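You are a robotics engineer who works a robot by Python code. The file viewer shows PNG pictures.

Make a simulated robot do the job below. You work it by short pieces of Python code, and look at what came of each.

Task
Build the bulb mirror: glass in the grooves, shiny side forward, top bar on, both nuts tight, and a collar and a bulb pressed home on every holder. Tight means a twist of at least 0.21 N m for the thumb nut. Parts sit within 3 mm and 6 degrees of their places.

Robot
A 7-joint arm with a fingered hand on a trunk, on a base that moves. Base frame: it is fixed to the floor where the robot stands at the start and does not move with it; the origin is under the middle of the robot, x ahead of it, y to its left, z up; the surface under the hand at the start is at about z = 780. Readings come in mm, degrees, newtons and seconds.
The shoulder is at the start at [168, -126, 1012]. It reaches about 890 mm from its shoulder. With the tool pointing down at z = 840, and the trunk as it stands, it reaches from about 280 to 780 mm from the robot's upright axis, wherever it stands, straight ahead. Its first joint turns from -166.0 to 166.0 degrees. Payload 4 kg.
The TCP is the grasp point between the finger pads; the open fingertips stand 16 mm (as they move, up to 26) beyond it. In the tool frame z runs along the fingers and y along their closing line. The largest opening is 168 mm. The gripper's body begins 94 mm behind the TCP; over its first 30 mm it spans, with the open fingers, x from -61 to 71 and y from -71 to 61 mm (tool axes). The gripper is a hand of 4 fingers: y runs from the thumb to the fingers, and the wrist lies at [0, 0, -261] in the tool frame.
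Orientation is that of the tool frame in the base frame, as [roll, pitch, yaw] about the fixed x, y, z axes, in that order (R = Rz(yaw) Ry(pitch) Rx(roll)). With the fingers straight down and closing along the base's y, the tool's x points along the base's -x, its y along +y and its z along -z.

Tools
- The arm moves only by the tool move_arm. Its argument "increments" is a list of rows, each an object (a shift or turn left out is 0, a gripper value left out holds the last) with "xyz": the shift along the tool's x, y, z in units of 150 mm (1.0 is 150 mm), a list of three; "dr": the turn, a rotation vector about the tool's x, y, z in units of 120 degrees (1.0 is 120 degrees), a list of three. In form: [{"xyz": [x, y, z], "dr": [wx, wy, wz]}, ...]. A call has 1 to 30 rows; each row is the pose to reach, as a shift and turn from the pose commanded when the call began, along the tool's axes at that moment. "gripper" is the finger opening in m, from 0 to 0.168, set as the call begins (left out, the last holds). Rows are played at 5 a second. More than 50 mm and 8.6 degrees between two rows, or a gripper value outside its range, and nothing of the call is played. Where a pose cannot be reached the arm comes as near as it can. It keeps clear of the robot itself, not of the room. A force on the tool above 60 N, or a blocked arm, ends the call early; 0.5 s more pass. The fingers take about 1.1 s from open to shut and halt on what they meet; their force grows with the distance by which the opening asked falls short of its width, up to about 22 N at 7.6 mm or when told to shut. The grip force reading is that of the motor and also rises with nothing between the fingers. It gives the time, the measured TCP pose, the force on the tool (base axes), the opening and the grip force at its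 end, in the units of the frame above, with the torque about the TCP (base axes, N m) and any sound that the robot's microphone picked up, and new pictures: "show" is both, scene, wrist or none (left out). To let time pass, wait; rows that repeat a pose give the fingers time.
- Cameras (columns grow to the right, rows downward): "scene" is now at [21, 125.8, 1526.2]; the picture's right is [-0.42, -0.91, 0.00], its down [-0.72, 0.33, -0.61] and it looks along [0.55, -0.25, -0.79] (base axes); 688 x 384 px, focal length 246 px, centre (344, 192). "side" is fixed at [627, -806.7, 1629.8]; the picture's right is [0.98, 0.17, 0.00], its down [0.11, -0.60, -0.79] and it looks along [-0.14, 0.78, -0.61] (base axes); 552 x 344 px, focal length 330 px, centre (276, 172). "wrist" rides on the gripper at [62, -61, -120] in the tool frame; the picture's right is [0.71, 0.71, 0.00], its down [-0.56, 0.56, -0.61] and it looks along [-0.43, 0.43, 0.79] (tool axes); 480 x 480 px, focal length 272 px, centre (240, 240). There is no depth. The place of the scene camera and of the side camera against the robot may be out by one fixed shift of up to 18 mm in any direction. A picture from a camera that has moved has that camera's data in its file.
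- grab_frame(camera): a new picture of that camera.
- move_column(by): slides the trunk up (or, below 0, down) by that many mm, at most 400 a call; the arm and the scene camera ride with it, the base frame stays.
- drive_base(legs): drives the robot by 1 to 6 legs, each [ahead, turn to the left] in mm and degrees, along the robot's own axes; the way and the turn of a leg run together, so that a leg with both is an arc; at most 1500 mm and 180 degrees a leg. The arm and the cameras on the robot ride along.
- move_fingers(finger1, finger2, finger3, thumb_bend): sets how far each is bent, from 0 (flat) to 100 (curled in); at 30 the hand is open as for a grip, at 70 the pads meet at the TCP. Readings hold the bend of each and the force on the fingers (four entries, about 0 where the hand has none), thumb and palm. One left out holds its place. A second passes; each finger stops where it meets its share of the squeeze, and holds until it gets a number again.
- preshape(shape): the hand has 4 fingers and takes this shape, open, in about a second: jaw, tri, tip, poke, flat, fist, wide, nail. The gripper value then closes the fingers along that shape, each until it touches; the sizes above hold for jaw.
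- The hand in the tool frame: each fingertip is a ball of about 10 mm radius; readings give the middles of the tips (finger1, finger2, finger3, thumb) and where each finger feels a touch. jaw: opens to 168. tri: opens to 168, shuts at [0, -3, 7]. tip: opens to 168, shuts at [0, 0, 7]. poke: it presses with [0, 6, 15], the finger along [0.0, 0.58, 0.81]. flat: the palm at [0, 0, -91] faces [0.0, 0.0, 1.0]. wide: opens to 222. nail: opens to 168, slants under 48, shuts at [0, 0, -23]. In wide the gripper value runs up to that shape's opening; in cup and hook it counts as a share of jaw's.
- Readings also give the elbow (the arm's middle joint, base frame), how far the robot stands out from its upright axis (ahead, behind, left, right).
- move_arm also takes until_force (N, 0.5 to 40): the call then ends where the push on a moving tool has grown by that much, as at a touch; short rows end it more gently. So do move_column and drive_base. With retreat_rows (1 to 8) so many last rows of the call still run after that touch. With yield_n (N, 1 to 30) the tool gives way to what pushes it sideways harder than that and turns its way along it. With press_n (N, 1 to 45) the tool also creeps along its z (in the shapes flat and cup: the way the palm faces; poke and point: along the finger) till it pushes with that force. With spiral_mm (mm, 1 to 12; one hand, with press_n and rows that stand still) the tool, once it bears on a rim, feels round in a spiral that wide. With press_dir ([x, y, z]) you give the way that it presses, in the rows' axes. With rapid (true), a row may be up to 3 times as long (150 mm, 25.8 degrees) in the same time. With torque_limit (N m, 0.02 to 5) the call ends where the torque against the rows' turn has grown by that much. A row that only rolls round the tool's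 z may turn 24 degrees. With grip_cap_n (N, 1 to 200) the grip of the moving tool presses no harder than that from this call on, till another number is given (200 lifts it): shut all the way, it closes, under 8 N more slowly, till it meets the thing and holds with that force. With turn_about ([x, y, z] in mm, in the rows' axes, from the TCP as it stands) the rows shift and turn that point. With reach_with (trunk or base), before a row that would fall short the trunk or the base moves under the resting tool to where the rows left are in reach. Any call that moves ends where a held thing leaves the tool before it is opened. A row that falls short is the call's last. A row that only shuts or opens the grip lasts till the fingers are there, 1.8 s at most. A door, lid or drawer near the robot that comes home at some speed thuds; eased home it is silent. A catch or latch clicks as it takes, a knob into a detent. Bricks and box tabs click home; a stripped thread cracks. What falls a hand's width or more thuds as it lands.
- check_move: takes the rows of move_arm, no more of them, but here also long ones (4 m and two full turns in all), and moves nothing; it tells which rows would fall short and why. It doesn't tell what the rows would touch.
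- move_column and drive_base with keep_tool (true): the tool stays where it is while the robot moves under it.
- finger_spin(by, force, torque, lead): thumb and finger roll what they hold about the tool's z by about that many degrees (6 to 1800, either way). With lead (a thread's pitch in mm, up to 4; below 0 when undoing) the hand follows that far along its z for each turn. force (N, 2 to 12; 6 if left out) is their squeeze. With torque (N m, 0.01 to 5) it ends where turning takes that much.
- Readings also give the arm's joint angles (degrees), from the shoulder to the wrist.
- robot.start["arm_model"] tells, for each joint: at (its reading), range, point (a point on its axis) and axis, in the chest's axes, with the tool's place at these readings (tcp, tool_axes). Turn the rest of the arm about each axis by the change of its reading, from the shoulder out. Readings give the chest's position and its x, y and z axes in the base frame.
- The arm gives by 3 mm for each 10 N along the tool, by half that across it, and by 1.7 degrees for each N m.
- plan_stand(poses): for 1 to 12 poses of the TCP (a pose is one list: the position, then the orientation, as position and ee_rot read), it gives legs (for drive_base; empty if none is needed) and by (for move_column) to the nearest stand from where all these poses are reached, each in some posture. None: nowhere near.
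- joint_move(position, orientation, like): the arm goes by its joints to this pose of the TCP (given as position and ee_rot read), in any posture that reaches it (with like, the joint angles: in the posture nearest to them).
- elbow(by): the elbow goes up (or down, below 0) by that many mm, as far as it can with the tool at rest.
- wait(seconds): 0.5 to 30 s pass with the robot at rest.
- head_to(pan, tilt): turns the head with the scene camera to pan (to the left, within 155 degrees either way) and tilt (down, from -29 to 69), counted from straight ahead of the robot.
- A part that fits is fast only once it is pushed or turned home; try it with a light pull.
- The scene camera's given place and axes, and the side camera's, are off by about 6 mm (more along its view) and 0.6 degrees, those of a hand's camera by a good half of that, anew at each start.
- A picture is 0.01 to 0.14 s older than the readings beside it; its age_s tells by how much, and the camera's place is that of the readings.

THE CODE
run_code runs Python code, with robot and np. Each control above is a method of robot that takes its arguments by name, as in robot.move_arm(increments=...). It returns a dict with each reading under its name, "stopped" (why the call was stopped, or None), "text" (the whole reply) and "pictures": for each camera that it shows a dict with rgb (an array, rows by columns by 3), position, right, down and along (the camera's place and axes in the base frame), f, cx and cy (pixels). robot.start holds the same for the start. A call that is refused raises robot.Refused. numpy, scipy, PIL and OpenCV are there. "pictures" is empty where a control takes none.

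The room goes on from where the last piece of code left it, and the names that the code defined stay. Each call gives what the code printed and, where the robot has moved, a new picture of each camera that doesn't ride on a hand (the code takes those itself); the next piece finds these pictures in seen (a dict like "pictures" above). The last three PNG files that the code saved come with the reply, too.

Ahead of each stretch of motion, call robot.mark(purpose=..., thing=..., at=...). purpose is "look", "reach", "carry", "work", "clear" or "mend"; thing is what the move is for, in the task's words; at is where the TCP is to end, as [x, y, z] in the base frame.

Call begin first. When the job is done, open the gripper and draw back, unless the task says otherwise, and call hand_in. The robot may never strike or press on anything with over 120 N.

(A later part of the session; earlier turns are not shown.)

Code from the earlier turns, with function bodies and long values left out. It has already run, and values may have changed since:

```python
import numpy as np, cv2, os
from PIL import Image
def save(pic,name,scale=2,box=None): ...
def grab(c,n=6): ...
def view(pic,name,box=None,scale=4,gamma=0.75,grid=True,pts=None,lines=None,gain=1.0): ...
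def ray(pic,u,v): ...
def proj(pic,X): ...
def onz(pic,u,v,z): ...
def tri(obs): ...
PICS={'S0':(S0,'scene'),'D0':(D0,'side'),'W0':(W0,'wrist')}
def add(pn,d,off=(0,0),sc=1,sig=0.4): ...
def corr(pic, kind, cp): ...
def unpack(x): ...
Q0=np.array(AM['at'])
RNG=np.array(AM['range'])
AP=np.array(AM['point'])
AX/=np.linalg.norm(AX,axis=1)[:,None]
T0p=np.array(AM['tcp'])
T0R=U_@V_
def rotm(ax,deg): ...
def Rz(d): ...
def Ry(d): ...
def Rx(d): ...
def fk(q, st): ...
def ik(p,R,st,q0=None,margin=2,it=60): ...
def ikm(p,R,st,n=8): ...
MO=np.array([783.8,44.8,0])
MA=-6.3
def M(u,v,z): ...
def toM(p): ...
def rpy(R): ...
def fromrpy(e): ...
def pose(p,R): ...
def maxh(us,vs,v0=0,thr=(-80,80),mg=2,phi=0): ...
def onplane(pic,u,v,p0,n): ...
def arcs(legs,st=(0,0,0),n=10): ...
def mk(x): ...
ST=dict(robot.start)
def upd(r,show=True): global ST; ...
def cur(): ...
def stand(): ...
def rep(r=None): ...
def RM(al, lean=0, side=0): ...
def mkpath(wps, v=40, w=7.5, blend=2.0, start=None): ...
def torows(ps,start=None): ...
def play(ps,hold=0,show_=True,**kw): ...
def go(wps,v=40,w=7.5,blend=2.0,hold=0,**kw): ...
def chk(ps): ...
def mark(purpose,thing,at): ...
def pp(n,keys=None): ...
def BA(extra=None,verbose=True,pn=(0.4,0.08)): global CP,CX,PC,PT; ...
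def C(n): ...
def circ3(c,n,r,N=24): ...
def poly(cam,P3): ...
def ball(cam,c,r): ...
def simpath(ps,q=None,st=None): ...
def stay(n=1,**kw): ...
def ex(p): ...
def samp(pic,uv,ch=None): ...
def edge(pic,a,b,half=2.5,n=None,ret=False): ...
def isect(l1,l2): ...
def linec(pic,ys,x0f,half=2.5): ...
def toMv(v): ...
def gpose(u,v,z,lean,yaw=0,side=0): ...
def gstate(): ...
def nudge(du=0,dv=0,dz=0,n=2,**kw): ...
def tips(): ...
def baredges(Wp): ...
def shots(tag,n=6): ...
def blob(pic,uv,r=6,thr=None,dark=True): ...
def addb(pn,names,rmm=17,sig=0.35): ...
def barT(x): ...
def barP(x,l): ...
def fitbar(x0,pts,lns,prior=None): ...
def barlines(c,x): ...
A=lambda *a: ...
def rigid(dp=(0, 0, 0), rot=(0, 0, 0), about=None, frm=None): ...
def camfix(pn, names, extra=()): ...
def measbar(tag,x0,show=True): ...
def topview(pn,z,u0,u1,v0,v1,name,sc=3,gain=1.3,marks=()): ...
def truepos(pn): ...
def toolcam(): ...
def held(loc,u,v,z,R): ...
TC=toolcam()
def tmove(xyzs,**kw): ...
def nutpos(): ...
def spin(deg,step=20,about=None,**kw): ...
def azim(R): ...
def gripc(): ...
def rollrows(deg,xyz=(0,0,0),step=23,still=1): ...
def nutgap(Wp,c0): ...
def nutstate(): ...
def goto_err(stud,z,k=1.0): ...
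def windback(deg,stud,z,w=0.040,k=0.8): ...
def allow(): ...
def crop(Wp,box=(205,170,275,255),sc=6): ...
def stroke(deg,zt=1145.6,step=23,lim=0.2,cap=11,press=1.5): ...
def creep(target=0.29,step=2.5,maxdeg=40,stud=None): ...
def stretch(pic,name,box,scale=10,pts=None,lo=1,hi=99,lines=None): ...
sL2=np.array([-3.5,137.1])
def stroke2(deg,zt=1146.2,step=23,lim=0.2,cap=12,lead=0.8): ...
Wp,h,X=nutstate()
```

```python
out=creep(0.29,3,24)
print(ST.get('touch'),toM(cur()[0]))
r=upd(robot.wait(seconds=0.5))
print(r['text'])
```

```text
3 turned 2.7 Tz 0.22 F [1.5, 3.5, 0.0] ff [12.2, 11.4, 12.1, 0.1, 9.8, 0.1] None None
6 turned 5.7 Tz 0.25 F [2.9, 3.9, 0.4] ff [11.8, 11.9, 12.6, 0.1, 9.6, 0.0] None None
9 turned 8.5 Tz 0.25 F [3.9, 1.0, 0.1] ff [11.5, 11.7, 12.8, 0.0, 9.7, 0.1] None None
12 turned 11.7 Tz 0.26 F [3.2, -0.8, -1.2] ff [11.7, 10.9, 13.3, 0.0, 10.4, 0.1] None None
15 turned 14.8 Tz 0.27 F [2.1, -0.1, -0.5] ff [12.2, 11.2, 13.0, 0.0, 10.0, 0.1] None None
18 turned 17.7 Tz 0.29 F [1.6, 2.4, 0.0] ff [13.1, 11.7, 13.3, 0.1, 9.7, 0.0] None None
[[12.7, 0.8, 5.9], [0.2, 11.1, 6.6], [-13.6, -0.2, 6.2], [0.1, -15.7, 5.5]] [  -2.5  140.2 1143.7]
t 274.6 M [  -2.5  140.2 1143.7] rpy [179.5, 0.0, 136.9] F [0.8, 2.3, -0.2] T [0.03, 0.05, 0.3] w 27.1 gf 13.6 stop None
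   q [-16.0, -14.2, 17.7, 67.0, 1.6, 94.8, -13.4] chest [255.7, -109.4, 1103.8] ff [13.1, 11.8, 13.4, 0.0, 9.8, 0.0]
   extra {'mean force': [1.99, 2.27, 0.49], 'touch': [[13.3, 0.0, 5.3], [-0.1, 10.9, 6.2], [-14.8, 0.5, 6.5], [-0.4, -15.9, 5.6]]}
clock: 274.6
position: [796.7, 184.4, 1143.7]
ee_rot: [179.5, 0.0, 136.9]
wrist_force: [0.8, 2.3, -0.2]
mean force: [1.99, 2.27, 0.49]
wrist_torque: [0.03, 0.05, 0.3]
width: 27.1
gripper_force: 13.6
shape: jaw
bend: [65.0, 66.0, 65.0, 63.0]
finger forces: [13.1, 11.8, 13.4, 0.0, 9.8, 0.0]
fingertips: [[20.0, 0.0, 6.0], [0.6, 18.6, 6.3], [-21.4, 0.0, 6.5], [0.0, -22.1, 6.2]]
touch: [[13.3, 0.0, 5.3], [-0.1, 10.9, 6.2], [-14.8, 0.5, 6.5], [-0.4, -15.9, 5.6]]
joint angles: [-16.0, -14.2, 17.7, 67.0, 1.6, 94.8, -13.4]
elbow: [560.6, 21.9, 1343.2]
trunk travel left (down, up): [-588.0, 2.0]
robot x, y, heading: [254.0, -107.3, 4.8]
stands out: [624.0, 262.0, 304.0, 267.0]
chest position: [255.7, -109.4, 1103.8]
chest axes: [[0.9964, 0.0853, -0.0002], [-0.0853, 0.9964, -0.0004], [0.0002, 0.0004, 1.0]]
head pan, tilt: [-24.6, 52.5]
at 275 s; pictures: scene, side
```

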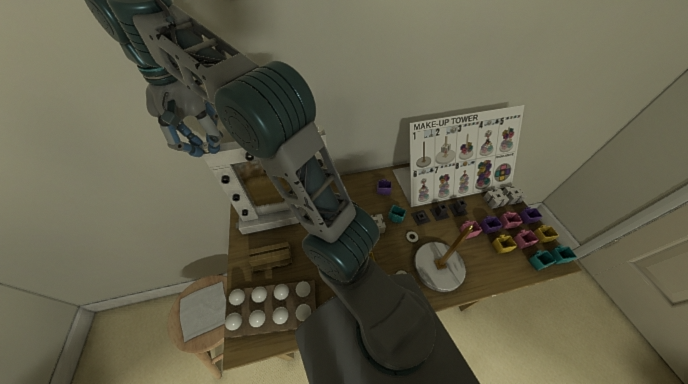

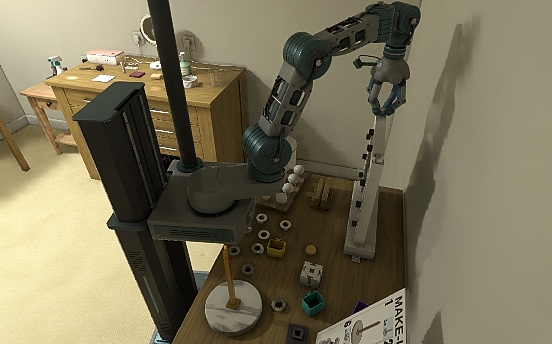

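```python
with np.printoptions(precision=3,suppress=True,linewidth=150):
    print(np.array(AP));print(np.array(AX));print(RNG);print(Q0);print(T0p,T0R)
    print({k:v for k,v in robot.start.items() if k in('chest position','elbow','joint angles','position','ee_rot','trunk travel left (down, up)','stands out')})
    P_,R_,pts,axs=fk(np.array(ST['joint angles']),stand()); print([toM(p) for p in pts]); print(toMv(axs[0]),[toMv(a) for a in axs])
print({k:np.round(toM(v),1).tolist() for k,v in PT.items()})
print(TC)
```

```text
[[  60.     0.  -159.7]
 [ 168.4 -125.7  -79.7]
 [ 168.4 -125.7    0.1]
 [ 156.2 -123.4  264.5]
 [ 331.9 -155.2  383.4]
 [ 399.3 -167.1  413.9]
 [ 399.3 -167.2  343.9]]
[[ 0.     0.    -1.   ]
 [ 0.     0.    -1.   ]
 [ 0.178  0.984  0.   ]
 [ 0.178  0.984  0.   ]
 [ 0.4   -0.072 -0.914]
 [ 0.174  0.985 -0.002]
 [ 0.    -0.002 -1.   ]]
[[-164.  164.]
 [-135.  135.]
 [ -84.  118.]
 [   2.  147.]
 [ -84.   84.]
 [-115.  115.]
 [-172.  172.]]
[  49.22  -38.97  -10.51   76.5    -0.24  113.97 -100.01]
[ 399.4 -167.6  153.1] [[-1.     0.     0.   ]
 [ 0.     1.    -0.002]
 [-0.    -0.002 -1.   ]]
{'position': [399.5, -167.9, 1245.1], 'ee_rot': [-179.9, 0.0, -179.9], 'joint angles': [49.2, -39.0, -10.5, 76.5, -0.2, 114.0, -100.0], 'elbow': [154.9, -122.5, 1356.3], 'trunk travel left (down, up)': [-576.0, 14.0], 'stands out': [504.0, 255.0, 267.0, 273.0], 'chest position': [0.6, -0.0, 1092.0]}
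[array([-449.112, -199.668,  944.1  ]), array([-301.342, -124.071, 1024.1  ]), array([-301.342, -124.071, 1103.9  ]), array([-215.729,  -48.73 , 1342.763]), array([ -60.005,   88.042, 1398.103]), array([  -2.575,  135.669, 1405.034]), array([  -2.259,  136.192, 1335.037])]
[ 0.  0. -1.] [array([ 0.,  0., -1.]), array([ 0.,  0., -1.]), array([-0.66 ,  0.751,  0.   ]), array([-0.66 ,  0.751, -0.   ]), array([ 0.069,  0.061, -0.996]), array([-0.639,  0.769,  0.003]), array([ 0.005,  0.007, -1.   ])]
{'L1': [-27.6, 127.1, 1041.2], 'L2': [-27.6, 127.1, 960.8], 'R1': [-27.2, -123.1, 1041.2], 'R2': [-27.2, -123.1, 960.8], 'R3': [-27.2, -123.1, 881.1], 'TR': [77.3, -140.4, 802.5], 'b1': [-284.9, -14.7, 824.7], 'b2': [-278.2, 45.0, 824.8], 'b3': [-271.3, 104.9, 824.8], 'b4': [-263.7, 164.2, 824.7], 'b5': [-344.4, -7.5, 824.7], 'b6': [-337.3, 52.3, 824.6], 'b7': [-330.2, 111.8, 824.7], 'b8': [-323.6, 171.4, 824.7], 'c1': [-246.1, -101.0, 789.6], 'c2': [-334.2, -93.4, 789.6], 'c3': [-303.2, -164.4, 789.6], 'c4': [-367.4, -156.7, 789.6], 'c5': [-305.3, -224.1, 789.6], 'c6': [-372.2, -253.2, 789.6], 'c7': [-307.4, -305.9, 789.6], 'c8': [-189.8, -389.2, 789.6], 'cube': [-122.5, -281.1, 819.8], 'gBR': [-152.1, -31.8, 791.8], 'gTL': [-151.3, 178.3, 1051.3], 'gTR': [-151.2, -33.5, 1053.1], 'gold': [-141.5, -186.5, 792.8], 'hL': [99.3, 39.2, 825.0], 'hR': [99.9, -231.1, 825.0], 'nA': [-177.8, -87.2, 794.2], 'nB': [11.7, -287.4, 794.2], 'sL': [-3.5, 137.4, 1137.5], 'sLb': [-3.4, 137.4, 1082.6], 'sRb': [-3.0, -133.1, 1082.6], 'fbB': [-42.4, -161.6, 781.9], 'fbT': [-42.6, -161.8, 820.0], 'pRif': [-17.8, -97.8, 1081.5], 'pRof': [-18.1, -147.6, 1082.5], 'sR': [-3.0, -133.1, 1137.6], 'L3': [-27.6, 127.1, 881.1], 'TL': [77.5, -50.2, 802.5], 'pLof': [-18.3, 151.4, 1082.5], 'sRm': [-2.8, -133.2, 1127.3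]}
{'position': array([  61.9,  -61.4, -121.3]), 'right': array([ 0.7,  0.7, -0. ]), 'down': array([-0.6,  0.6, -0.6]), 'along': array([-0.4,  0.4,  0.8]), 'f': 271.9, 'cx': 240.0, 'cy': 240.0, 'age_s': 0.031, 'rgb': array([[[102,  92,  72],
        [ 99,  90,  70],
        [100,  92,  71],
        ...,
        [ 71,  55,  30],
        [ 74,  56,  30],
        [ 80,  61,  33]],

       [[100,  89,  69],
        [ 98,  89,  69],
        [ 97,  89,  68],
        ...,
        [ 72,  56,  32],
        [ 80,  62,  35],
        [ 82,  64,  36]],

       [[ 99,  89,  69],
        [ 98,  89,  68],
        [ 98,  90,  69],
        ...,
        [ 72,  57,  33],
        [ 79,  63,  35],
        [ 82,  64,  35]],

       ...,

       [[ 59,  55,  44],
        [ 61,  56,  44],
        [ 60,  55,  44],
        ...,
        [ 60,  53,  42],
        [ 59,  53,  42],
        [ 58,  53,  41]],

       [[ 60,  55,  44],
        [ 60,  55,  44],
        [ 60,  55,  44],
        ...,
        [ 60,  53,  42],
        [ 61,  55,  43],
        [ 59,  54,  42]],

       [[ 59,  53,  43],
        [ 60,  54,  44],
        [ 59,  54,  43],
        ...,
        [ 60,  55,  42],
        [ 60,  55,  42],
        [ 59,  54,  41]]], shape=(480, 480, 3), dtype=uint8)}
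at 275 s; pictures: none, as the robot has not moved
```

```python
HOLD={'L1':(127.1,1041.2),'L2':(127.1,960.8),'L3':(127.1,881.1),'R1':(-123.1,1041.2),'R2':(-123.1,960.8),'R3':(-123.1,881.1),'BL':(47,1105),'BR':(-43,1105)}
def stM(u,v,hM,cz):
    p=M(u,v,cz); return (p[0],p[1],cz,hM+MA)
print('MA',MA, toM(np.array([254,-107.3,0])))
def cycle(st,src,hn,al=90,q=None):
    v,z=HOLD[hn]; s=toM(PT[src]); zt=798 if src[0]=='c' else 831
    p0=(M(s[0],s[1],zt),RM(al))
    if q is None: q,e=ik(p0[0],p0[1],st,np.array([20,-20,20,100,0,60,45.]))
    ps=mkpath([(M(s[0],s[1],zt+70),RM(al)),(M(-90,v,z),RM(al,90)),(M(-30,v,z),RM(al,90))],start=p0)
    Q=simpath(ps,q=q,st=st)
    return q,Q
for (u,v,h,cz) in [(-774,-130,6.3,1100),(-774,-130,6.3,950),(-840,-80,0,1100),(-840,-80,0,1000),(-840,-80,0,930),(-890,-70,0,930)]:
    st=stM(u,v,h,cz); print('stand',u,v,h,cz)
    for src,hn in [('c1','BL'),('c8','R3'),('c4','L3'),('c6','R1'),('b4','L1'),('b8','R3'),('b5','L3')]:
        q,Q=cycle(st,src,hn)
        with np.printoptions(precision=0,suppress=True,linewidth=170): print('  ',src,hn,q,'->',Q[-1,:7],'maxerr',Q[:,7].max().round(1),'minJ6',Q[:,5].min().round())
```

```text
MA -6.3 [-509.9 -209.3    0. ]
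stand -774 -130 6.3 1100
   c1 BL [ 19. -24.  31. 126.  -0.  24.  56.] -> [  4. -43.  30. 125.  68. -40. 102.] maxerr 0.1 minJ6 -40.0
   c8 R3 [ 41. -11.  46.  94.  -0.  40.  21.] -> [ 16. -12.  68. 119. -16. -97.  29.] maxerr 0.1 minJ6 -104.0
   c4 L3 [ 46. -58.  22. 145.  -0.  13.  63.] -> [ 15. -67.  86.  75.  79. -30. 113.] maxerr 0.1 minJ6 -30.0
   c6 R1 [ 54. -46.  22. 145.  -0.  13.  43.] -> [ 55. -82.  45. 114.  61. -52. 100.] maxerr 0.1 minJ6 -52.0
   b4 L1 [ -7. -27.  34. 108.  -0.  38.  86.] -> [-10. -34.  48. 114.  75. -37. 112.] maxerr 0.1 minJ6 -37.0
   b8 R3 [-10. -31.  28. 119.  -0.  32.  92.] -> [ 58. -86.  82.  89.  77. -55. 119.] maxerr 0.1 minJ6 -55.0
   b5 L3 [  7. -31.  14. 145.  -0.  21.  75.] -> [ 15. -66.  86.  76.  79. -30. 113.] maxerr 0.1 minJ6 -30.0
stand -774 -130 6.3 950
   c1 BL [ 19. -24.   6. 122.  -0.  52.  56.] -> [ -4. -27.   2. 119.  42. -24.  65.] maxerr 0.0 minJ6 -24.0
   c8 R3 [ 41. -11.  28.  90.  -0.  61.  21.] -> [ 40. -65.  47. 123.  75. -57. 117.] maxerr 0.1 minJ6 -57.0
   c4 L3 [ 36. -43. -16. 145.  -0.  51.  58.] -> [  4. -53.  52. 106.  76. -32. 109.] maxerr 0.1 minJ6 -32.0
   c6 R1 [ 41. -24. -16. 145.  -0.  51.  35.] -> [ 32. -48.   5. 129.  30. -40.  65.] maxerr 0.1 minJ6 -40.0
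   b4 L1 [ -7. -27.  17. 100.  -0.  63.  86.] -> [ -9. -34.  19. 114.  57. -27.  80.] maxerr 0.1 minJ6 -27.0
   b8 R3 [-10. -30.   8. 112.  -0.  60.  92.] -> [ 40. -66.  47. 123.  75. -57. 117.] maxerr 0.1 minJ6 -57.0
   b5 L3 [  8. -32. -13. 135.  -0.  58.  75.] -> [-13. -29.  50. 114.  76. -39. 114.] maxerr 0.1 minJ6 -39.0
stand -840 -80 0 1100
   c1 BL [ 17. -22.  39. 109.  -0.  32.  49.] -> [ -3. -26.  31. 116.  45. -47.  82.] maxerr 0.1 minJ6 -49.0
   c8 R3 [34. -8. 61. 64. -0. 55. 19.] -> [ 18. -16.  70. 103. -17. -82.  28.] maxerr 0.1 minJ6 -88.0
   c4 L3 [ 26. -26.  25. 137.  -0.  17.  44.] -> [ -5. -37.  83.  79.  71. -45. 109.] maxerr 0.1 minJ6 -45.0
   c6 R1 [ 37. -22.  28. 133.  -0.  20.  30.] -> [ 19. -23.  37. 120.  11. -66.  55.] maxerr 0.1 minJ6 -71.0
   b4 L1 [ -7. -26.  40.  97.  -0.  43.  78.] -> [ -7. -33.  49. 103.  61. -43.  96.] maxerr 0.1 minJ6 -43.0
   b8 R3 [ -8. -30.  33. 111.  -0.  36.  83.] -> [  9. -19.  78.  98.  64. -80. 109.] maxerr 0.1 minJ6 -94.0
   b5 L3 [ 10. -30.  21. 132.  -0.  27.  65.] -> [ -7. -34.  83.  80.  71. -46. 110.] maxerr 0.1 minJ6 -46.0
stand -840 -80 0 1000
   c1 BL [ 18. -22.  24. 108.  -0.  48.  49.] -> [ -0. -28.  16. 112.  34. -32.  65.] maxerr 0.0 minJ6 -33.0
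   c8 R3 [34. -8. 50. 63. -0. 66. 19.] -> [ 15. -12.  48. 117.  -8. -75.  37.] maxerr 0.1 minJ6 -80.0
   c4 L3 [ 27. -26.   4. 137.  -0.  39.  45.] -> [-12. -26.  61.  99.  67. -47. 105.] maxerr 0.1 minJ6 -47.0
   c6 R1 [ 37. -22.   8. 132.  -0.  40.  30.] -> [ 17. -19.  19. 121.   3. -50.  47.] maxerr 0.0 minJ6 -52.0
   b4 L1 [ -7. -26.  28.  94.  -0.  58.  78.] -> [ -6. -33.  31. 105.  50. -34.  79.] maxerr 0.1 minJ6 -35.0
   b8 R3 [ -8. -30.  19. 108.  -0.  53.  83.] -> [ 23. -35.  52. 113.  39. -71.  82.] maxerr 0.1 minJ6 -82.0
   b5 L3 [ 10. -30.   4. 128.  -0.  47.  65.] -> [-14. -24.  61.  99.  66. -48. 105.] maxerr 0.1 minJ6 -48.0
stand -840 -80 0 930
   c1 BL [ 17. -22.  17. 103.  -0.  60.  49.] -> [ -0. -27.   9. 105.  29. -21.  56.] maxerr 0.0 minJ6 -21.0
   c8 R3 [33. -7. 46. 56. -0. 77. 19.] -> [ 14. -12.  34. 122.  -4. -66.  41.] maxerr 0.1 minJ6 -70.0
   c4 L3 [ 27. -26.  -6. 131.  -0.  55.  44.] -> [-18. -17.  45. 107.  57. -47.  93.] maxerr 0.1 minJ6 -47.0
   c6 R1 [ 37. -22.  -1. 126.  -0.  55.  30.] -> [ 17. -19.  10. 117.   2. -36.  46.] maxerr 0.0 minJ6 -38.0
   b4 L1 [ -7. -25.  23.  87.  -0.  70.  77.] -> [ -7. -31.  22. 102.  43. -26.  68.] maxerr 0.1 minJ6 -26.0
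   b8 R3 [ -9. -29.  13. 101.  -0.  66.  83.] -> [ 25. -35.  37. 118.  21. -63.  63.] maxerr 0.1 minJ6 -68.0
   b5 L3 [  9. -29.  -4. 122.  -0.  62.  65.] -> [-13. -25.  46. 106.  59. -45.  94.] maxerr 0.1 minJ6 -45.0
stand -890 -70 0 930
   c1 BL [ 16. -18.  27.  88.  -0.  65.  47.] -> [  2. -25.  18.  92.  24. -18.  53.] maxerr 0.0 minJ6 -20.0
   c8 R3 [27.  0. 64. 25. -0. 91. 19.] -> [  89. -103.   92.    7.   14.   -8.   47.] maxerr 117.0 minJ6 -8.0
   c4 L3 [ 26. -23.   4. 120.  -0.  56.  42.] -> [-11. -20.  49.  94.  46. -44.  80.] maxerr 0.1 minJ6 -46.0
   c6 R1 [ 35. -19.   8. 115.  -0.  57.  30.] -> [ 18. -18.  19. 103.  -0. -33.  45.] maxerr 0.0 minJ6 -35.0
   b4 L1 [ -7. -21.  32.  74.  -0.  75.  73.] -> [ -6. -26.  29.  91.  35. -25.  61.] maxerr 0.1 minJ6 -26.0
   b8 R3 [ -7. -26.  21.  90.  -0.  69.  78.] -> [ 26. -31.  42. 104.   8. -56.  52.] maxerr 0.0 minJ6 -61.0
   b5 L3 [ 10. -26.   6. 111.  -0.  64.  61.] -> [ -8. -24.  50.  93.  47. -43.  81.] maxerr 0.1 minJ6 -44.0
at 275 s; pictures: none, as the robot has not moved
```

```python
def sd_box(X,c,h,a=0):
    d=X-np.array(c,float)
    if a: d=d@Rz(a)
    q=np.abs(d)-np.array(h,float); return np.linalg.norm(np.maximum(q,0),axis=-1)+np.minimum(q.max(-1),0)
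def sd_cyl(X,c,r,z0,z1):
    q=np.stack([np.linalg.norm(X[...,:2]-np.array(c[:2]),axis=-1)-r,np.abs(X[...,2]-(z0+z1)/2)-(z1-z0)/2],-1)
    return np.linalg.norm(np.maximum(q,0),axis=-1)+np.minimum(q.max(-1),0)
def sd_cylu(X,v,z,r,u0,u1):
    q=np.stack([np.hypot(X[...,1]-v,X[...,2]-z)-r,np.abs(X[...,0]-(u0+u1)/2)-(u1-u0)/2],-1)
    return np.linalg.norm(np.maximum(q,0),axis=-1)+np.minimum(q.max(-1),0)
def bx(u0,u1,v0,v1,z0,z1): return lambda X:sd_box(X,[(u0+u1)/2,(v0+v1)/2,(z0+z1)/2],[(u1-u0)/2,(v1-v0)/2,(z1-z0)/2])
OB={'table':bx(-418,145,-900,205,740,781.7),'wall':bx(145,300,-2000,2000,0,2500),'postR':bx(-18.5,12,-148,-98,780,1084),'postL':bx(-18.5,12,101,151,780,1084),
 'glass':bx(-5,0,-100,103,780,1084),'bar':bx(-18.5,12,-148,151,1084,1128),'nuts':bx(-18,12,-148,152,1128,1142),'fbase':bx(-42.5,47,-163,165,780,821),
 'rack':bx(-177,-123,3,142,780,825),'ycup':bx(-272,-213,-245,-188,780,822),'cube':lambda X:sd_cyl(X,(-122,-282),38,780,822),'teal':lambda X:sd_cyl(X,(-100,-367),36,780,822),
 'purple':lambda X:sd_cyl(X,(22,-363),36,780,822),'gold':lambda X:sd_cyl(X,(-142,-187),20,780,796),'disc':lambda X:sd_cyl(X,(-302,-430),76,780,806),'pole':lambda X:sd_cyl(X,(-302,-430),8,780,1036),
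 'board':bx(-66,126,-750,-435,780,1050),'tray':lambda X:sd_box(X,(-304.3,78.4,789),(62,122,9),-6.6)}
for k in ['c%d'%i for i in range(1,9)]: OB[k]=(lambda c:(lambda X:sd_cyl(X,c,20,781,790)))(toM(PT[k]))
for k in ['b%d'%i for i in range(1,9)]: OB[k]=(lambda c:(lambda X:np.linalg.norm(X-c,axis=-1)-20.5))(toM(PT[k]))
for k,(v,z) in HOLD.items(): OB['h'+k]=(lambda v,z:(lambda X:sd_cylu(X,v,z,9.5,-36,-18)))(v,z)
def handsph(w):
    r=10+w/2; out=[];nm=[]
    for d in ((1,0),(0,1),(-1,0),(0,-1)):
        for rr,z,s in ((r,6.5,10),(r+5,-3,11.5),(r+12,-14,11),(r+20,-26,12),(0.6*r+44,-40,15),(0.4*r+45,-62,14),(48,-88,14)):
            out.append([d[0]*rr,d[1]*rr,z,s]); nm.append('tip' if z>-5 else 'finger')
    for z,s in ((-118,27),(-140,48),(-165,42),(-200,42),(-230,45),(-261,52)): out.append([0,0,z,s]); nm.append('body' if z>-180 else 'wrist')
    for a in range(0,360,30): out.append([35*np.cos(np.radians(a)),35*np.sin(np.radians(a)),-118,25]); nm.append('body')
    for x in ([62,-61,-133,24],[42,-42,-150,14]): out.append(x); nm.append('cam')
    return np.array(out,float),nm
def toMa(X): return (X-MO)@Rz(MA)
def clear(ps,w,skip=(),heldsph=None,Q=None,st=None,top=5,quiet=False):
    H,nm=handsph(w)
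    if heldsph is not None: H=np.r_[H,np.array(heldsph,float)]; nm=nm+['held']*len(heldsph)
    X=np.array([p+H[:,:3]@R.T for p,R in ps]); S=np.tile(H[:,3],(len(ps),1))
    if Q is not None:
        A=[]
        for q in Q:
            pts=fk(q[:7],st or stand())[2]; A.append([pts[3]+(pts[4]-pts[3])*f for f in (0,.25,.5,.75,1)]+[pts[2]+(pts[3]-pts[2])*f for f in (0,.33,.66)])
        X=np.concatenate([X,np.array(A)],1); S=np.concatenate([S,np.tile([70,55,50,50,50,80,60,60],(len(ps),1))],1); nm=nm+['arm']*8
    X=toMa(X); res=[]
    for k,f in OB.items():
        if k in skip: continue
        d=f(X)-S; i,j=np.unravel_index(d.argmin(),d.shape); res.append((round(float(d.min()),1),k,nm[j],int(i)))
    res.sort()
    if not quiet: print('clear',res[:top])
    return res
print(toMa(M(1,2,3)))
# best pick azimuths
for k in ['c%d'%i for i in range(1,9)]:
    s=toM(PT[k]); print(k,[(al,)+clear([(M(s[0],s[1],798),RM(al))],54,skip=(k,'table'),quiet=True)[0][:2] for al in range(45,140,15)])
# base path
def arc(st0,legs,n=8):
    u,v,h=st0; out=[(u,v,h)]
    for L,t in legs:
        for i in range(n):
            hm=np.radians(h+t/n/2); u+=L/n*np.cos(hm); v+=L/n*np.sin(hm); h+=t/n; out.append((u,v,h))
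    return np.array(out)
BACK=[[-153.4,-55.3],[-222,36]]
A=arc((-509.9,-209.3,11.1),BACK); print(A[[8,16]])
W,S,D=shots('26',4)
c=C('D26'); ln=[]
for u,v,h in A[[16]]:
    ring=[proj(c,M(u+290*np.cos(a),v+290*np.sin(a),0)) for a in np.linspace(0,2*np.pi,25)]
    ln+=list(zip(ring[:-1],ring[1:]))
view(D,'d.png',scale=2,gain=0.9,lines=ln)
```

```text
[1. 2. 3.]
c1 [(45, 2.8, 'tray'), (60, -1.6, 'b1'), (75, -3.1, 'b1'), (90, 6.9, 'b1'), (105, 15.9, 'c3'), (120, 12.6, 'tray'), (135, 2.8, 'tray')]
c2 [(45, -9.6, 'b5'), (60, -8.9, 'b5'), (75, 3.4, 'b5'), (90, -0.9, 'b1'), (105, -5.6, 'b1'), (120, -0.6, 'tray'), (135, -9.6, 'b5')]
c3 [(45, -6.9, 'c5'), (60, -3.2, 'c5'), (75, -8.7, 'ycup'), (90, -14.5, 'ycup'), (105, -11.9, 'ycup'), (120, -4.8, 'c5'), (135, -6.9, 'c5')]
c4 [(45, -1.6, 'c3'), (60, 3.4, 'c3'), (75, 11.3, 'c3'), (90, 6.2, 'c2'), (105, 3.1, 'c2'), (120, -1.3, 'c3'), (135, -1.6, 'c3')]
c5 [(45, -21.0, 'ycup'), (60, -21.0, 'ycup'), (75, -20.1, 'ycup'), (90, -12.3, 'ycup'), (105, -11.4, 'ycup'), (120, -19.2, 'ycup'), (135, -21.0, 'ycup')]
c6 [(45, 9.8, 'c5'), (60, 4.8, 'c5'), (75, 4.4, 'c5'), (90, 8.9, 'c5'), (105, 13.6, 'c7'), (120, 18.4, 'c5'), (135, 9.8, 'c5')]
c7 [(45, -5.2, 'disc'), (60, -4.9, 'disc'), (75, -1.1, 'disc'), (90, 6.3, 'ycup'), (105, 1.5, 'disc'), (120, -4.3, 'disc'), (135, -5.2, 'disc')]
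c8 [(45, -7.9, 'teal'), (60, -10.0, 'teal'), (75, -9.1, 'disc'), (90, -4.7, 'disc'), (105, 2.2, 'disc'), (120, -1.0, 'disc'), (135, -7.9, 'teal')]
[[-651.4 -167.3  -44.2]
 [-847.4  -70.8   -8.2]]
at 275 s; pictures: d.png
```

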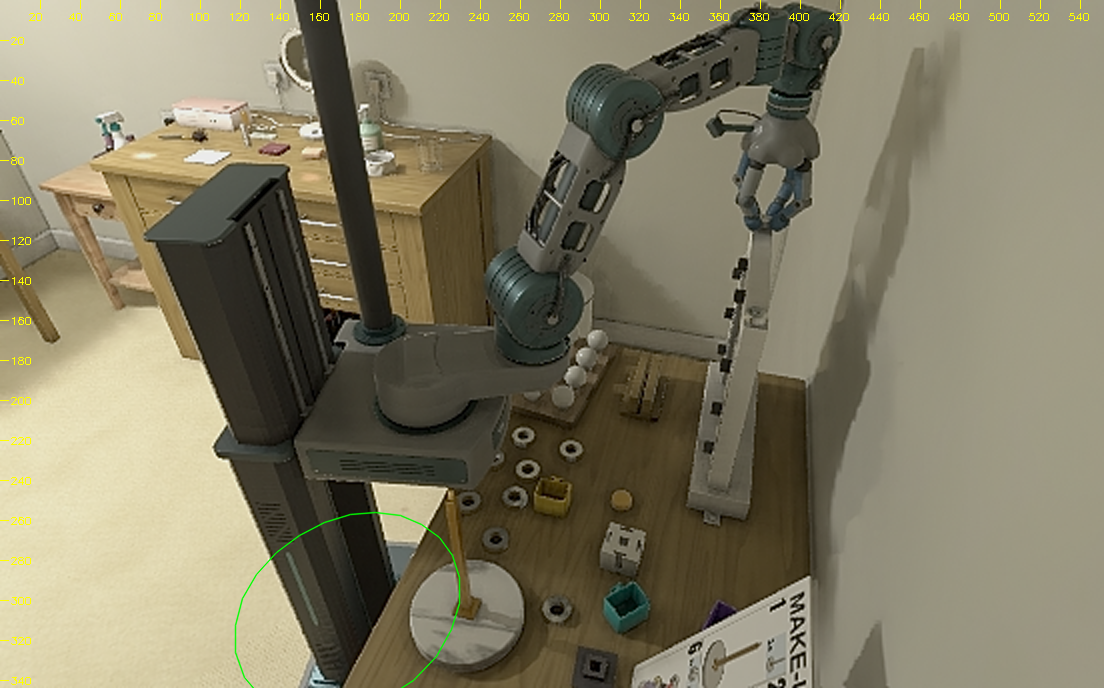

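```python
Wt=dict(TC); Wt['rgb']=PICS['W24'][0]['rgb']
def planeview(pic,axis,off,r0,r1,z0,z1,name,sc=6,sign=1,gain=1.4,circ=()):
    rr,zz=np.meshgrid(np.arange(r0,r1,1/sc),np.arange(z0,z1,1/sc))
    X=np.stack([rr*sign,np.full_like(rr,off),zz],-1) if axis=='x' else np.stack([np.full_like(rr,off),rr*sign,zz],-1)
    dd=X-pic['position']; z_=dd@pic['along']
    mx=(pic['cx']+pic['f']*(dd@pic['right'])/z_-0.5).astype(np.float32); my=(pic['cy']+pic['f']*(dd@pic['down'])/z_-0.5).astype(np.float32)
    im=cv2.remap((np.clip(pic['rgb']*gain/255,0,1)**0.8*255).astype(np.uint8),mx,my,cv2.INTER_CUBIC)
    for r_ in range(int(np.ceil(r0/10))*10,r1,10): x=int((r_-r0)*sc); cv2.line(im,(x,0),(x,8),(255,255,0)); cv2.putText(im,str(r_),(x-8,20),0,0.4,(255,255,0))
    for z_ in range(int(np.ceil(z0/10))*10,z1,10): y=int((z_-z0)*sc); cv2.line(im,(0,y),(8,y),(255,255,0)); cv2.putText(im,str(z_),(10,y+4),0,0.4,(255,255,0))
    for a,b,s in circ: cv2.circle(im,(int((a-r0)*sc),int((b-z0)*sc)),int(s*sc),(0,255,0),1,cv2.LINE_AA)
    Image.fromarray(im).save(name)
r=31; circ=((r,6.5,10),(r+5,-3,11.5),(r+12,-14,11),(r+20,-26,12),(0.6*r+44,-40,15),(0.4*r+45,-62,14),(48,-88,14))
planeview(Wt,'x',0,0,100,-110,25,'a.png',circ=circ)
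planeview(Wt,'x',-11,0,100,-110,25,'b.png')
planeview(Wt,'x',0,0,100,-110,25,'c.png',sign=-1,circ=circ)
```

```text
at 275 s; pictures: a.png, b.png, c.png
```

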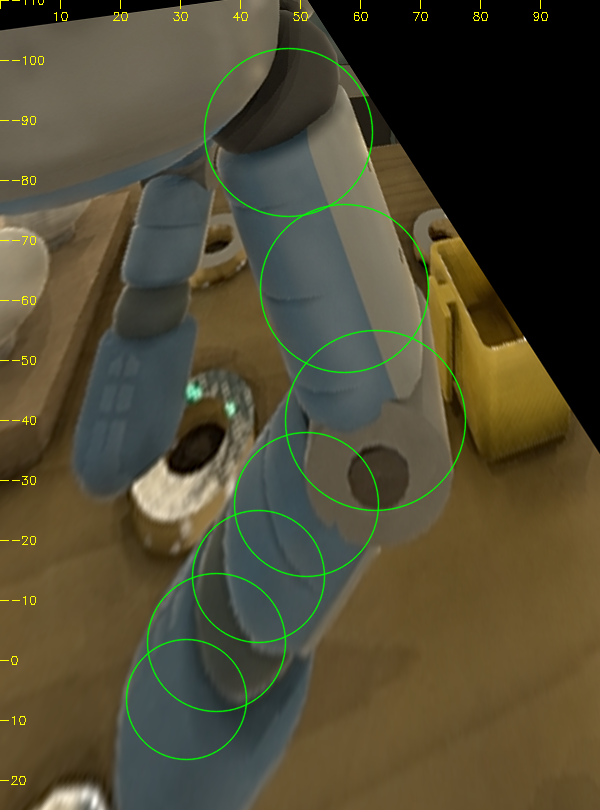

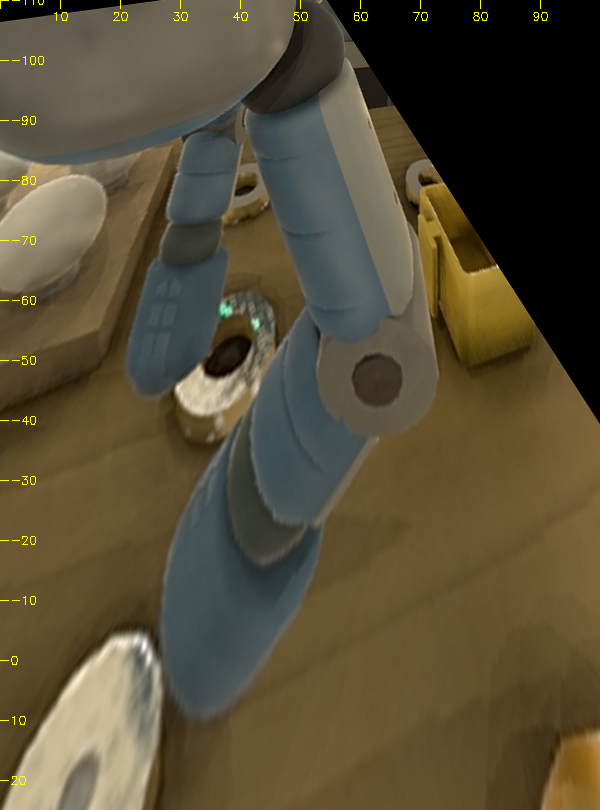

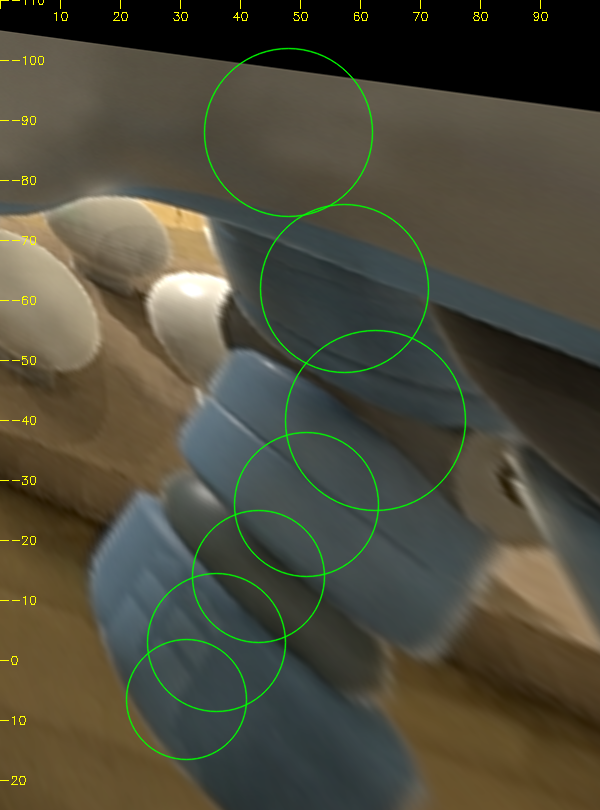

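```python
def fingerchain(r,zt=6.5):
    B=np.array([46.,-100]);T=np.array([r,zt]);L1,L2=55.7,62.3;d=np.linalg.norm(T-B);e=(T-B)/d
    a=(L1**2-L2**2+d*d)/(2*d);h=np.sqrt(max(L1**2-a*a,0));n=np.array([e[1],-e[0]]);K=B+a*e+h*n
    return [(T[0],T[1],10)]+[tuple(T+(K-T)*f)+(s,) for f,s in ((.13,10.5),(.27,10.5),(.42,10.5),(.6,11.5),(.8,11.5),(1,13))]+[tuple(K+(B-K)*f)+(12.5,) for f in (.3,.6,.9)]
print(np.round(fingerchain(31),1).tolist())
def handsph(w):
    r=10+w/2; out=[];nm=[]
    for d in ((1,0),(0,1),(-1,0),(0,-1)):
        for rr,z,s in fingerchain(r):
            out.append([d[0]*rr,d[1]*rr,z,s]); nm.append('tip' if z>-5 else 'finger')
    for z,s in ((-118,27),(-140,48),(-165,42),(-200,42),(-230,45),(-261,52)): out.append([0,0,z,s]); nm.append('body' if z>-180 else 'wrist')
    for a in range(0,360,15): out.append([35*np.cos(np.radians(a)),35*np.sin(np.radians(a)),-118,25]); nm.append('body')
    for x in ([62,-61,-133,24],[42,-42,-150,14]): out.append(x); nm.append('cam')
    return np.array(out,float),nm
print(list(PICS.keys()))
for pn in PICS:
    if PICS[pn][1]!='wrist': continue
    c=C(pn); o=[]
    for nm_,X in (('cup',M(-243,-216,810)),('rack',M(-150,70,810))):
        d=(X-c['position'])@c['along']; uv=proj(c,X)
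        if d>50 and 10<uv[0]<470 and 10<uv[1]<350: o.append((nm_,int(d),uv.round().tolist()))
    print(pn,toM(c['position']).round(),o)
```

```text
[[31.0, 6.5, 10.0], [35.2, -0.4, 10.5], [39.6, -7.9, 10.5], [44.4, -16.0, 10.5], [50.2, -25.6, 11.5], [56.6, -36.3, 11.5], [63.0, -47.0, 13.0], [57.9, -62.9, 12.5], [52.8, -78.8, 12.5], [47.7, -94.7, 12.5]]
['S0', 'D0', 'W0', 'S1', 'D1', 'W1', 'W2', 'W3', 'W5', 'D5', 'S5', 'W6', 'D6', 'W8', 'S8', 'D8', 'W9', 'W10', 'W11', 'WB0', 'W12', 'S12', 'D12', 'W13', 'S13', 'D13', 'W14', 'S14', 'D14', 'W15', 'S15', 'D15', 'W16', 'S16', 'D16', 'W17', 'S17', 'D17', 'W18', 'S18', 'D18', 'W19', 'S19', 'D19', 'W20', 'S20', 'D20', 'W21', 'S21', 'D21', 'W22', 'S22', 'D22', 'W23', 'S23', 'D23', 'W24', 'S24', 'D24', 'W25', 'S25', 'D25', 'W26', 'S26', 'D26']
W0 [-415. -322. 1365.] [('cup', 553, [206.0, 146.0]), ('rack', 727, [253.0, 251.0])]
W1 [-135. -370. 1379.] [('cup', 490, [337.0, 75.0]), ('rack', 669, [344.0, 212.0])]
W2 [ -61.   68. 1227.] [('cup', 442, [413.0, 169.0]), ('rack', 383, [237.0, 106.0])]
W3 [ -64.   70. 1091.] [('rack', 275, [239.0, 138.0])]
W5 [-149.    1. 1382.] []
W6 [-113.    4. 1376.] []
W8 [ -92.    2. 1117.] []
W9 [ -28. -201. 1042.] []
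W10 [ -25. -197.  949.] []
W11 [ -23. -199.  917.] []
WB0 [ -23. -199.  917.] []
W12 [-125. -108. 1291.] []
W13 [-122. -105. 1285.] []
W14 [-126. -104. 1277.] []
W15 [-126. -103. 1264.] []
W16 [-121. -107. 1223.] []
W17 [  26. -374.  969.] []
W18 [  68. -184. 1314.] [('cup', 536, [349.0, 171.0]), ('rack', 598, [209.0, 216.0])]
W19 [  86. -128. 1268.] [('cup', 564, [278.0, 230.0]), ('rack', 502, [129.0, 186.0])]
W20 [ -21. -222. 1270.] [('rack', 522, [334.0, 196.0])]
W21 [  41. -210. 1301.] [('cup', 471, [382.0, 126.0]), ('rack', 594, [250.0, 222.0])]
W22 [  -5. -222. 1296.] [('cup', 382, [408.0, 26.0]), ('rack', 560, [312.0, 204.0])]
W23 [-105. -131.  968.] [('rack', 211, [49.0, 258.0])]
W24 [-105. -131.  968.] [('rack', 211, [49.0, 258.0])]
W25 [  68.   95. 1314.] [('rack', 505, [312.0, 148.0])]
W26 [ -90.  127. 1265.] []
at 275 s; pictures: none, as the robot has not moved
```

```python
def multi(items,name,H=420):
    ims=[]
    for it in items:
        pn,X,half=it[:3]; pts=it[3] if len(it)>3 else None; lines=it[4] if len(it)>4 else None
        c=C(pn); pic=PICS[pn][0]; uv=proj(c,X); d=(X-c['position'])@c['along']; hp=int(max(12,half*c['f']/d))
        hh,ww=np.asarray(pic['rgb']).shape[:2]
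        x0=int(np.clip(uv[0]-hp,0,ww-2*hp)); y0=int(np.clip(uv[1]-hp,0,hh-2*hp))
        view(pic,'_t.png',box=(x0,y0,x0+2*hp,y0+2*hp),scale=H/(2*hp),gain=1.35,pts=[proj(c,p) for p in pts] if pts else None,lines=[(proj(c,a),proj(c,b)) for a,b in lines] if lines else None)
        im=np.array(Image.open('_t.png').resize((H,H))); cv2.putText(im,pn,(H-60,H-10),0,0.6,(255,255,255),2); ims.append(im)
    while len(ims)%3: ims.append(np.zeros_like(ims[0]))
    Image.fromarray(np.concatenate([np.concatenate(ims[i:i+3],1) for i in range(0,len(ims),3)],0)).save(name)
Xc=M(-250,-216,805)
multi([(pn,Xc,70) for pn in ('W0','W1','W2','W22','W24','D26')],'a.png')
Xr=M(-150,75,805)
multi([(pn,Xr,100) for pn in ('W2','W3','W24','S26','D26','W25')],'b.png')
```

```text
at 275 s; pictures: a.png, _t.png, b.png
```

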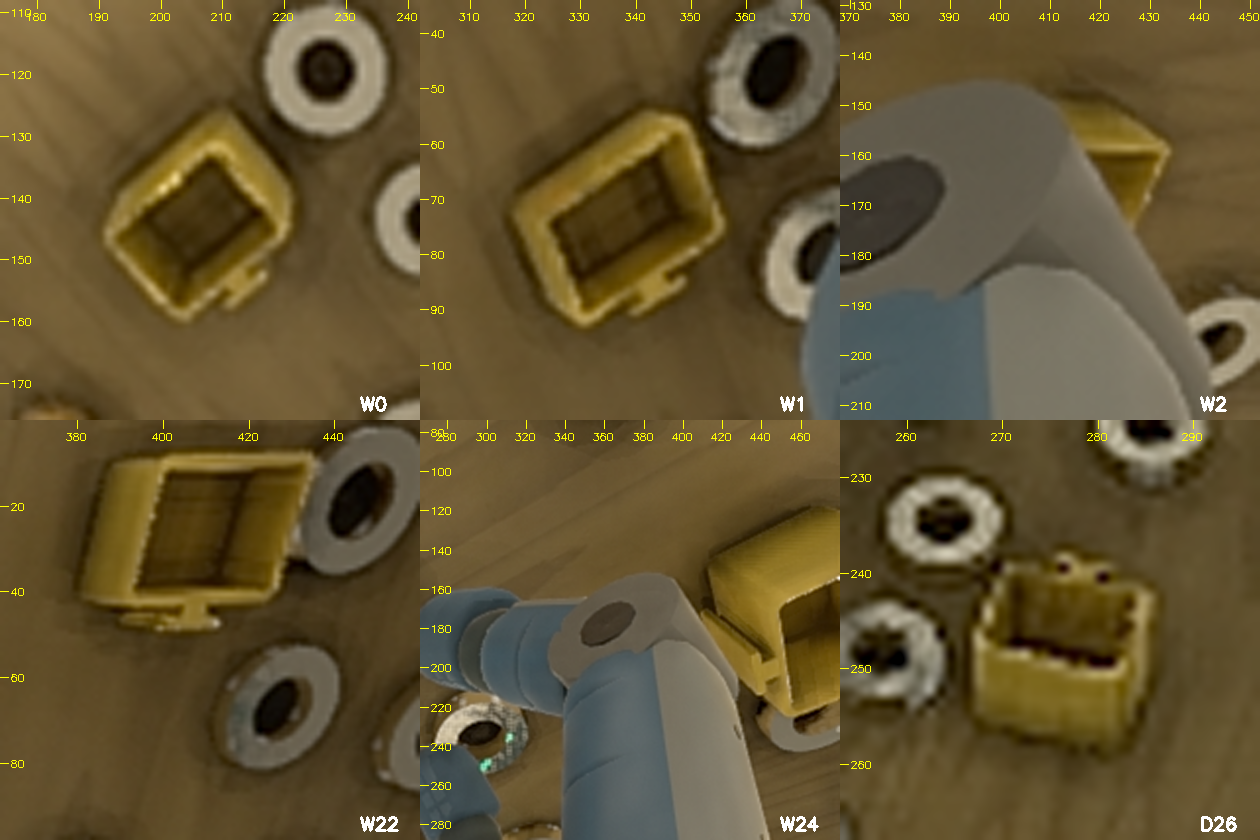

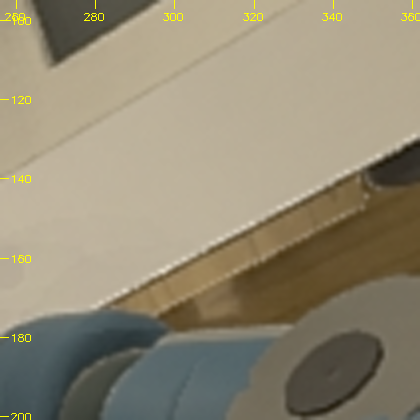

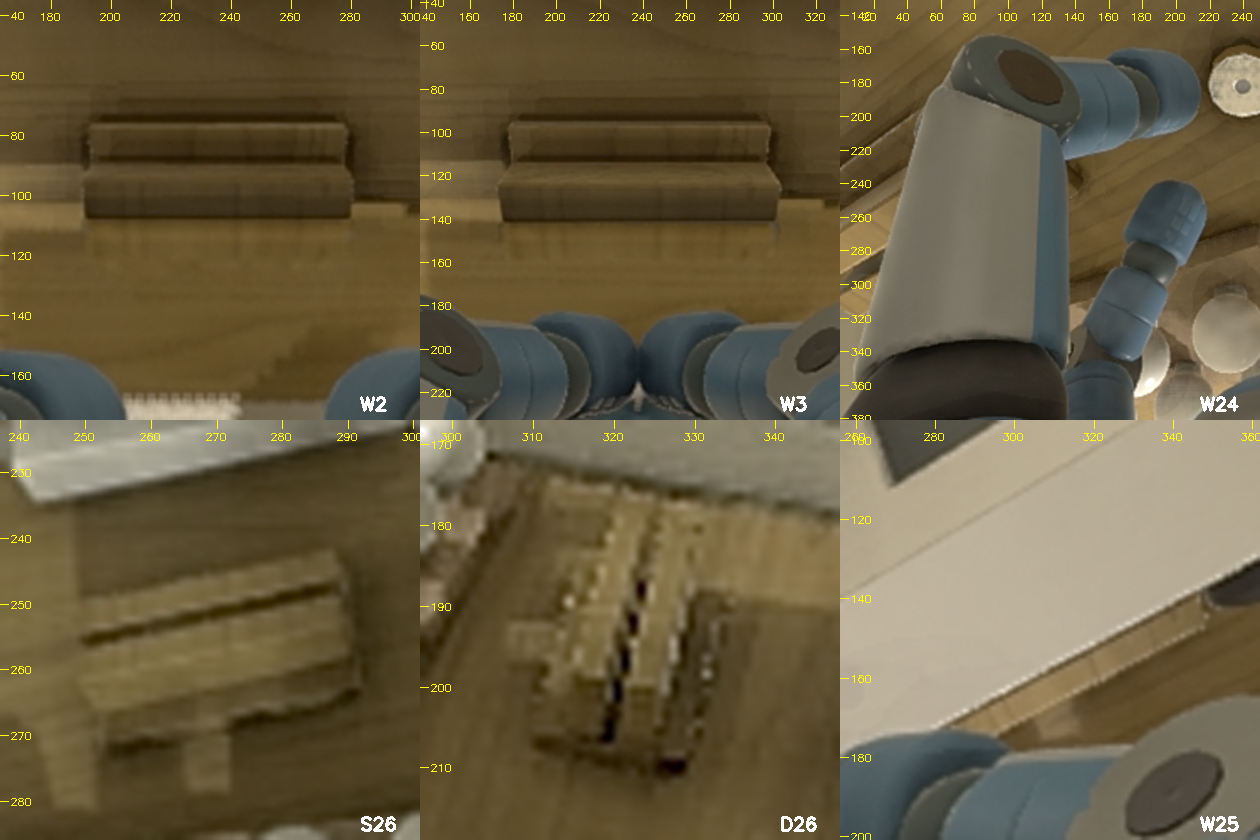

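```python
def T3(obs):
    X,e=tri([(C(pn),u,v) for pn,u,v in obs]); return toM(X),[x.tolist() for x in e]
print('rack top L',T3([('W2',191.2,96.3),('W3',173.8,124.3)]))
print('rack top R',T3([('W2',280.8,96.5),('W3',303.8,124.5)]))
print('rack top Lb',T3([('W2',191.3,107),('W3',174.5,140)]))
print('rack plate L',T3([('W2',193,76),('W3',178.5,95.5)]))
print('rack plate R',T3([('W2',278,76.3),('W3',298,95.5)]))
for z in (815,820,825,830): print(z,toM(onz(C('S26'),249.3,250.5,z)),toM(onz(C('S26'),287.6,241.8,z)),toM(onz(C('D26'),326.3,200.3,z)),toM(onz(C('W3'),303.8,124.5,z)),toM(onz(C('W3'),173.8,124.3,z)))
# cup rim corners
print('cup +u,+v',T3([('W0',203.5,160),('W1',330.5,93),('W22',393,42.5),('W24',448,166)]))
print('cup +u,-v',T3([('W0',191,147),('W1',320.5,74),('W22',399,7.5)]))
print('cup -u,+v',T3([('W0',221.5,143),('W1',355.5,77.5),('W22',427,42),('W24',455,224)]))
print('cup -u,-v',T3([('W0',208,129),('W1',348,57),('W22',435.5,7.5)]))
```

```text
rack top L (array([-136.6,  133.2,  812.1]), [[-0.2, -0.2], [0.3, 0.3]])
rack top R (array([-132.6,   11.7,  830.8]), [[0.7, -0.8], [-1.1, 1.1]])
rack top Lb (array([-148.1,  132.6,  822.4]), [[0.0, 0.0], [-0.0, -0.0]])
rack plate L (array([-118.1,  133.8,  770.7]), [[0.1, 0.1], [-0.1, -0.1]])
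rack plate R (array([-113.5,   14.2,  802.5]), [[0.4, -0.6], [-0.6, 0.8]])
815 [-126.3  134.1  815. ] [-124.4   15.1  815. ] [-131.1   29.5  815. ] [-135.7    7.3  815. ] [-135.6  132.8  815. ]
820 [-129.   132.6  820. ] [-127.1   14.5  820. ] [-130.6   24.   820. ] [-134.4    8.4  820. ] [-134.3  131.7  820. ]
825 [-131.6  131.1  825. ] [-129.8   13.8  825. ] [-130.2   18.4  825. ] [-133.1    9.6  825. ] [-133.   130.5  825. ]
830 [-134.3  129.6  830. ] [-132.5   13.2  830. ] [-129.8   12.9  830. ] [-131.8   10.7  830. ] [-131.7  129.4  830. ]
cup +u,+v (array([-221.7, -198.9,  820.4]), [[-0.4, 0.1], [0.2, -0.4], [-0.7, -0.4], [-1.8, 2.9]])
cup +u,-v (array([-219.5, -235.1,  816.8]), [[-0.8, -0.5], [0.7, -0.0], [-0.7, 1.2]])
cup -u,+v (array([-271.1, -199. ,  817.3]), [[-0.2, 1.7], [0.9, -2.5], [-0.8, -0.9], [-3.1, 1.8]])
cup -u,-v (array([-269.4, -235.2,  815.3]), [[0.5, 1.3], [0.0, -1.9], [-0.4, 0.3]])
at 275 s; pictures: none, as the robot has not moved
```

```python
OB['rack']=bx(-173,-131,10,132,780,830); OB['rackpl']=bx(-190,-115,10,132,780,792)
OB['ycup']=bx(-271.5,-219,-236,-198,780,819); OB['yhook']=bx(-257,-234,-199,-188,780,819)
def best(k,gone=(),w=52,off=(0,0),rng_=range(40,140,5)):
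    s=toM(PT[k]); o=[(clear([(M(s[0]+off[0],s[1]+off[1],z),RM(al)) for z in (798,808,820)],w,skip=(k,'table')+tuple(gone),quiet=True)[0][:2],al) for al in rng_]
    o.sort(reverse=True); print(k,o[:4])
best('c1');best('c2',['c1']);best('c4',['c1','c2']);best('c6',['c1','c2','c4']);best('c5',['c1','c2','c4','c6']);best('c5',['c1','c2','c4','c6'],off=(-4,-1));best('c3',['c1','c2','c4','c6','c5']);best('c3',['c1','c2','c4','c6']);best('c7',['c5','c6']);best('c8')
p,R=cur(); c=C('D26'); ln=[]
for z,r_ in ((-105,52),(-120,52),(-140,45),(-165,28),(-200,30)):
    ring=[proj(c,p+R@np.array([r_*np.cos(a),r_*np.sin(a),z])) for a in np.linspace(0,2*np.pi,33)]; ln+=list(zip(ring[:-1],ring[1:]))
view(D,'a.png',box=(345,0,435,125),scale=8,lines=ln,gain=1.2); view(D,'b.png',box=(345,0,435,125),scale=8,gain=1.2)
```

```text
c1 [((19.3, 'c3'), 110), ((17.7, 'c3'), 105), ((17.4, 'tray'), 115), ((16.7, 'c3'), 100)]
c2 [((10.3, 'tray'), 80), ((8.5, 'b1'), 85), ((8.1, 'tray'), 75), ((5.0, 'b1'), 90)]
c4 [((15.7, 'c3'), 85), ((14.9, 'c3'), 80), ((12.6, 'c3'), 90), ((11.8, 'c3'), 75)]
c6 [((19.3, 'c5'), 120), ((18.5, 'c7'), 115), ((16.8, 'c7'), 110), ((16.3, 'c5'), 125)]
c5 [((-0.3, 'ycup'), 100), ((-1.2, 'ycup'), 95), ((-3.4, 'ycup'), 105), ((-4.8, 'ycup'), 90)]
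c5 [((2.5, 'ycup'), 100), ((1.1, 'ycup'), 95), ((-0.9, 'ycup'), 105), ((-2.7, 'ycup'), 90)]
c3 [((15.9, 'ycup'), 50), ((12.6, 'yhook'), 135), ((12.6, 'yhook'), 45), ((11.4, 'ycup'), 55)]
c3 [((-0.3, 'c5'), 65), ((-1.3, 'ycup'), 70), ((-2.5, 'c5'), 60), ((-3.9, 'c5'), 120)]
c7 [((9.6, 'disc'), 95), ((9.6, 'disc'), 90), ((6.4, 'disc'), 85), ((6.3, 'disc'), 100)]
c8 [((7.0, 'disc'), 110), ((3.7, 'disc'), 105), ((3.6, 'disc'), 115), ((0.5, 'disc'), 120)]
at 275 s; pictures: a.png, b.png
```

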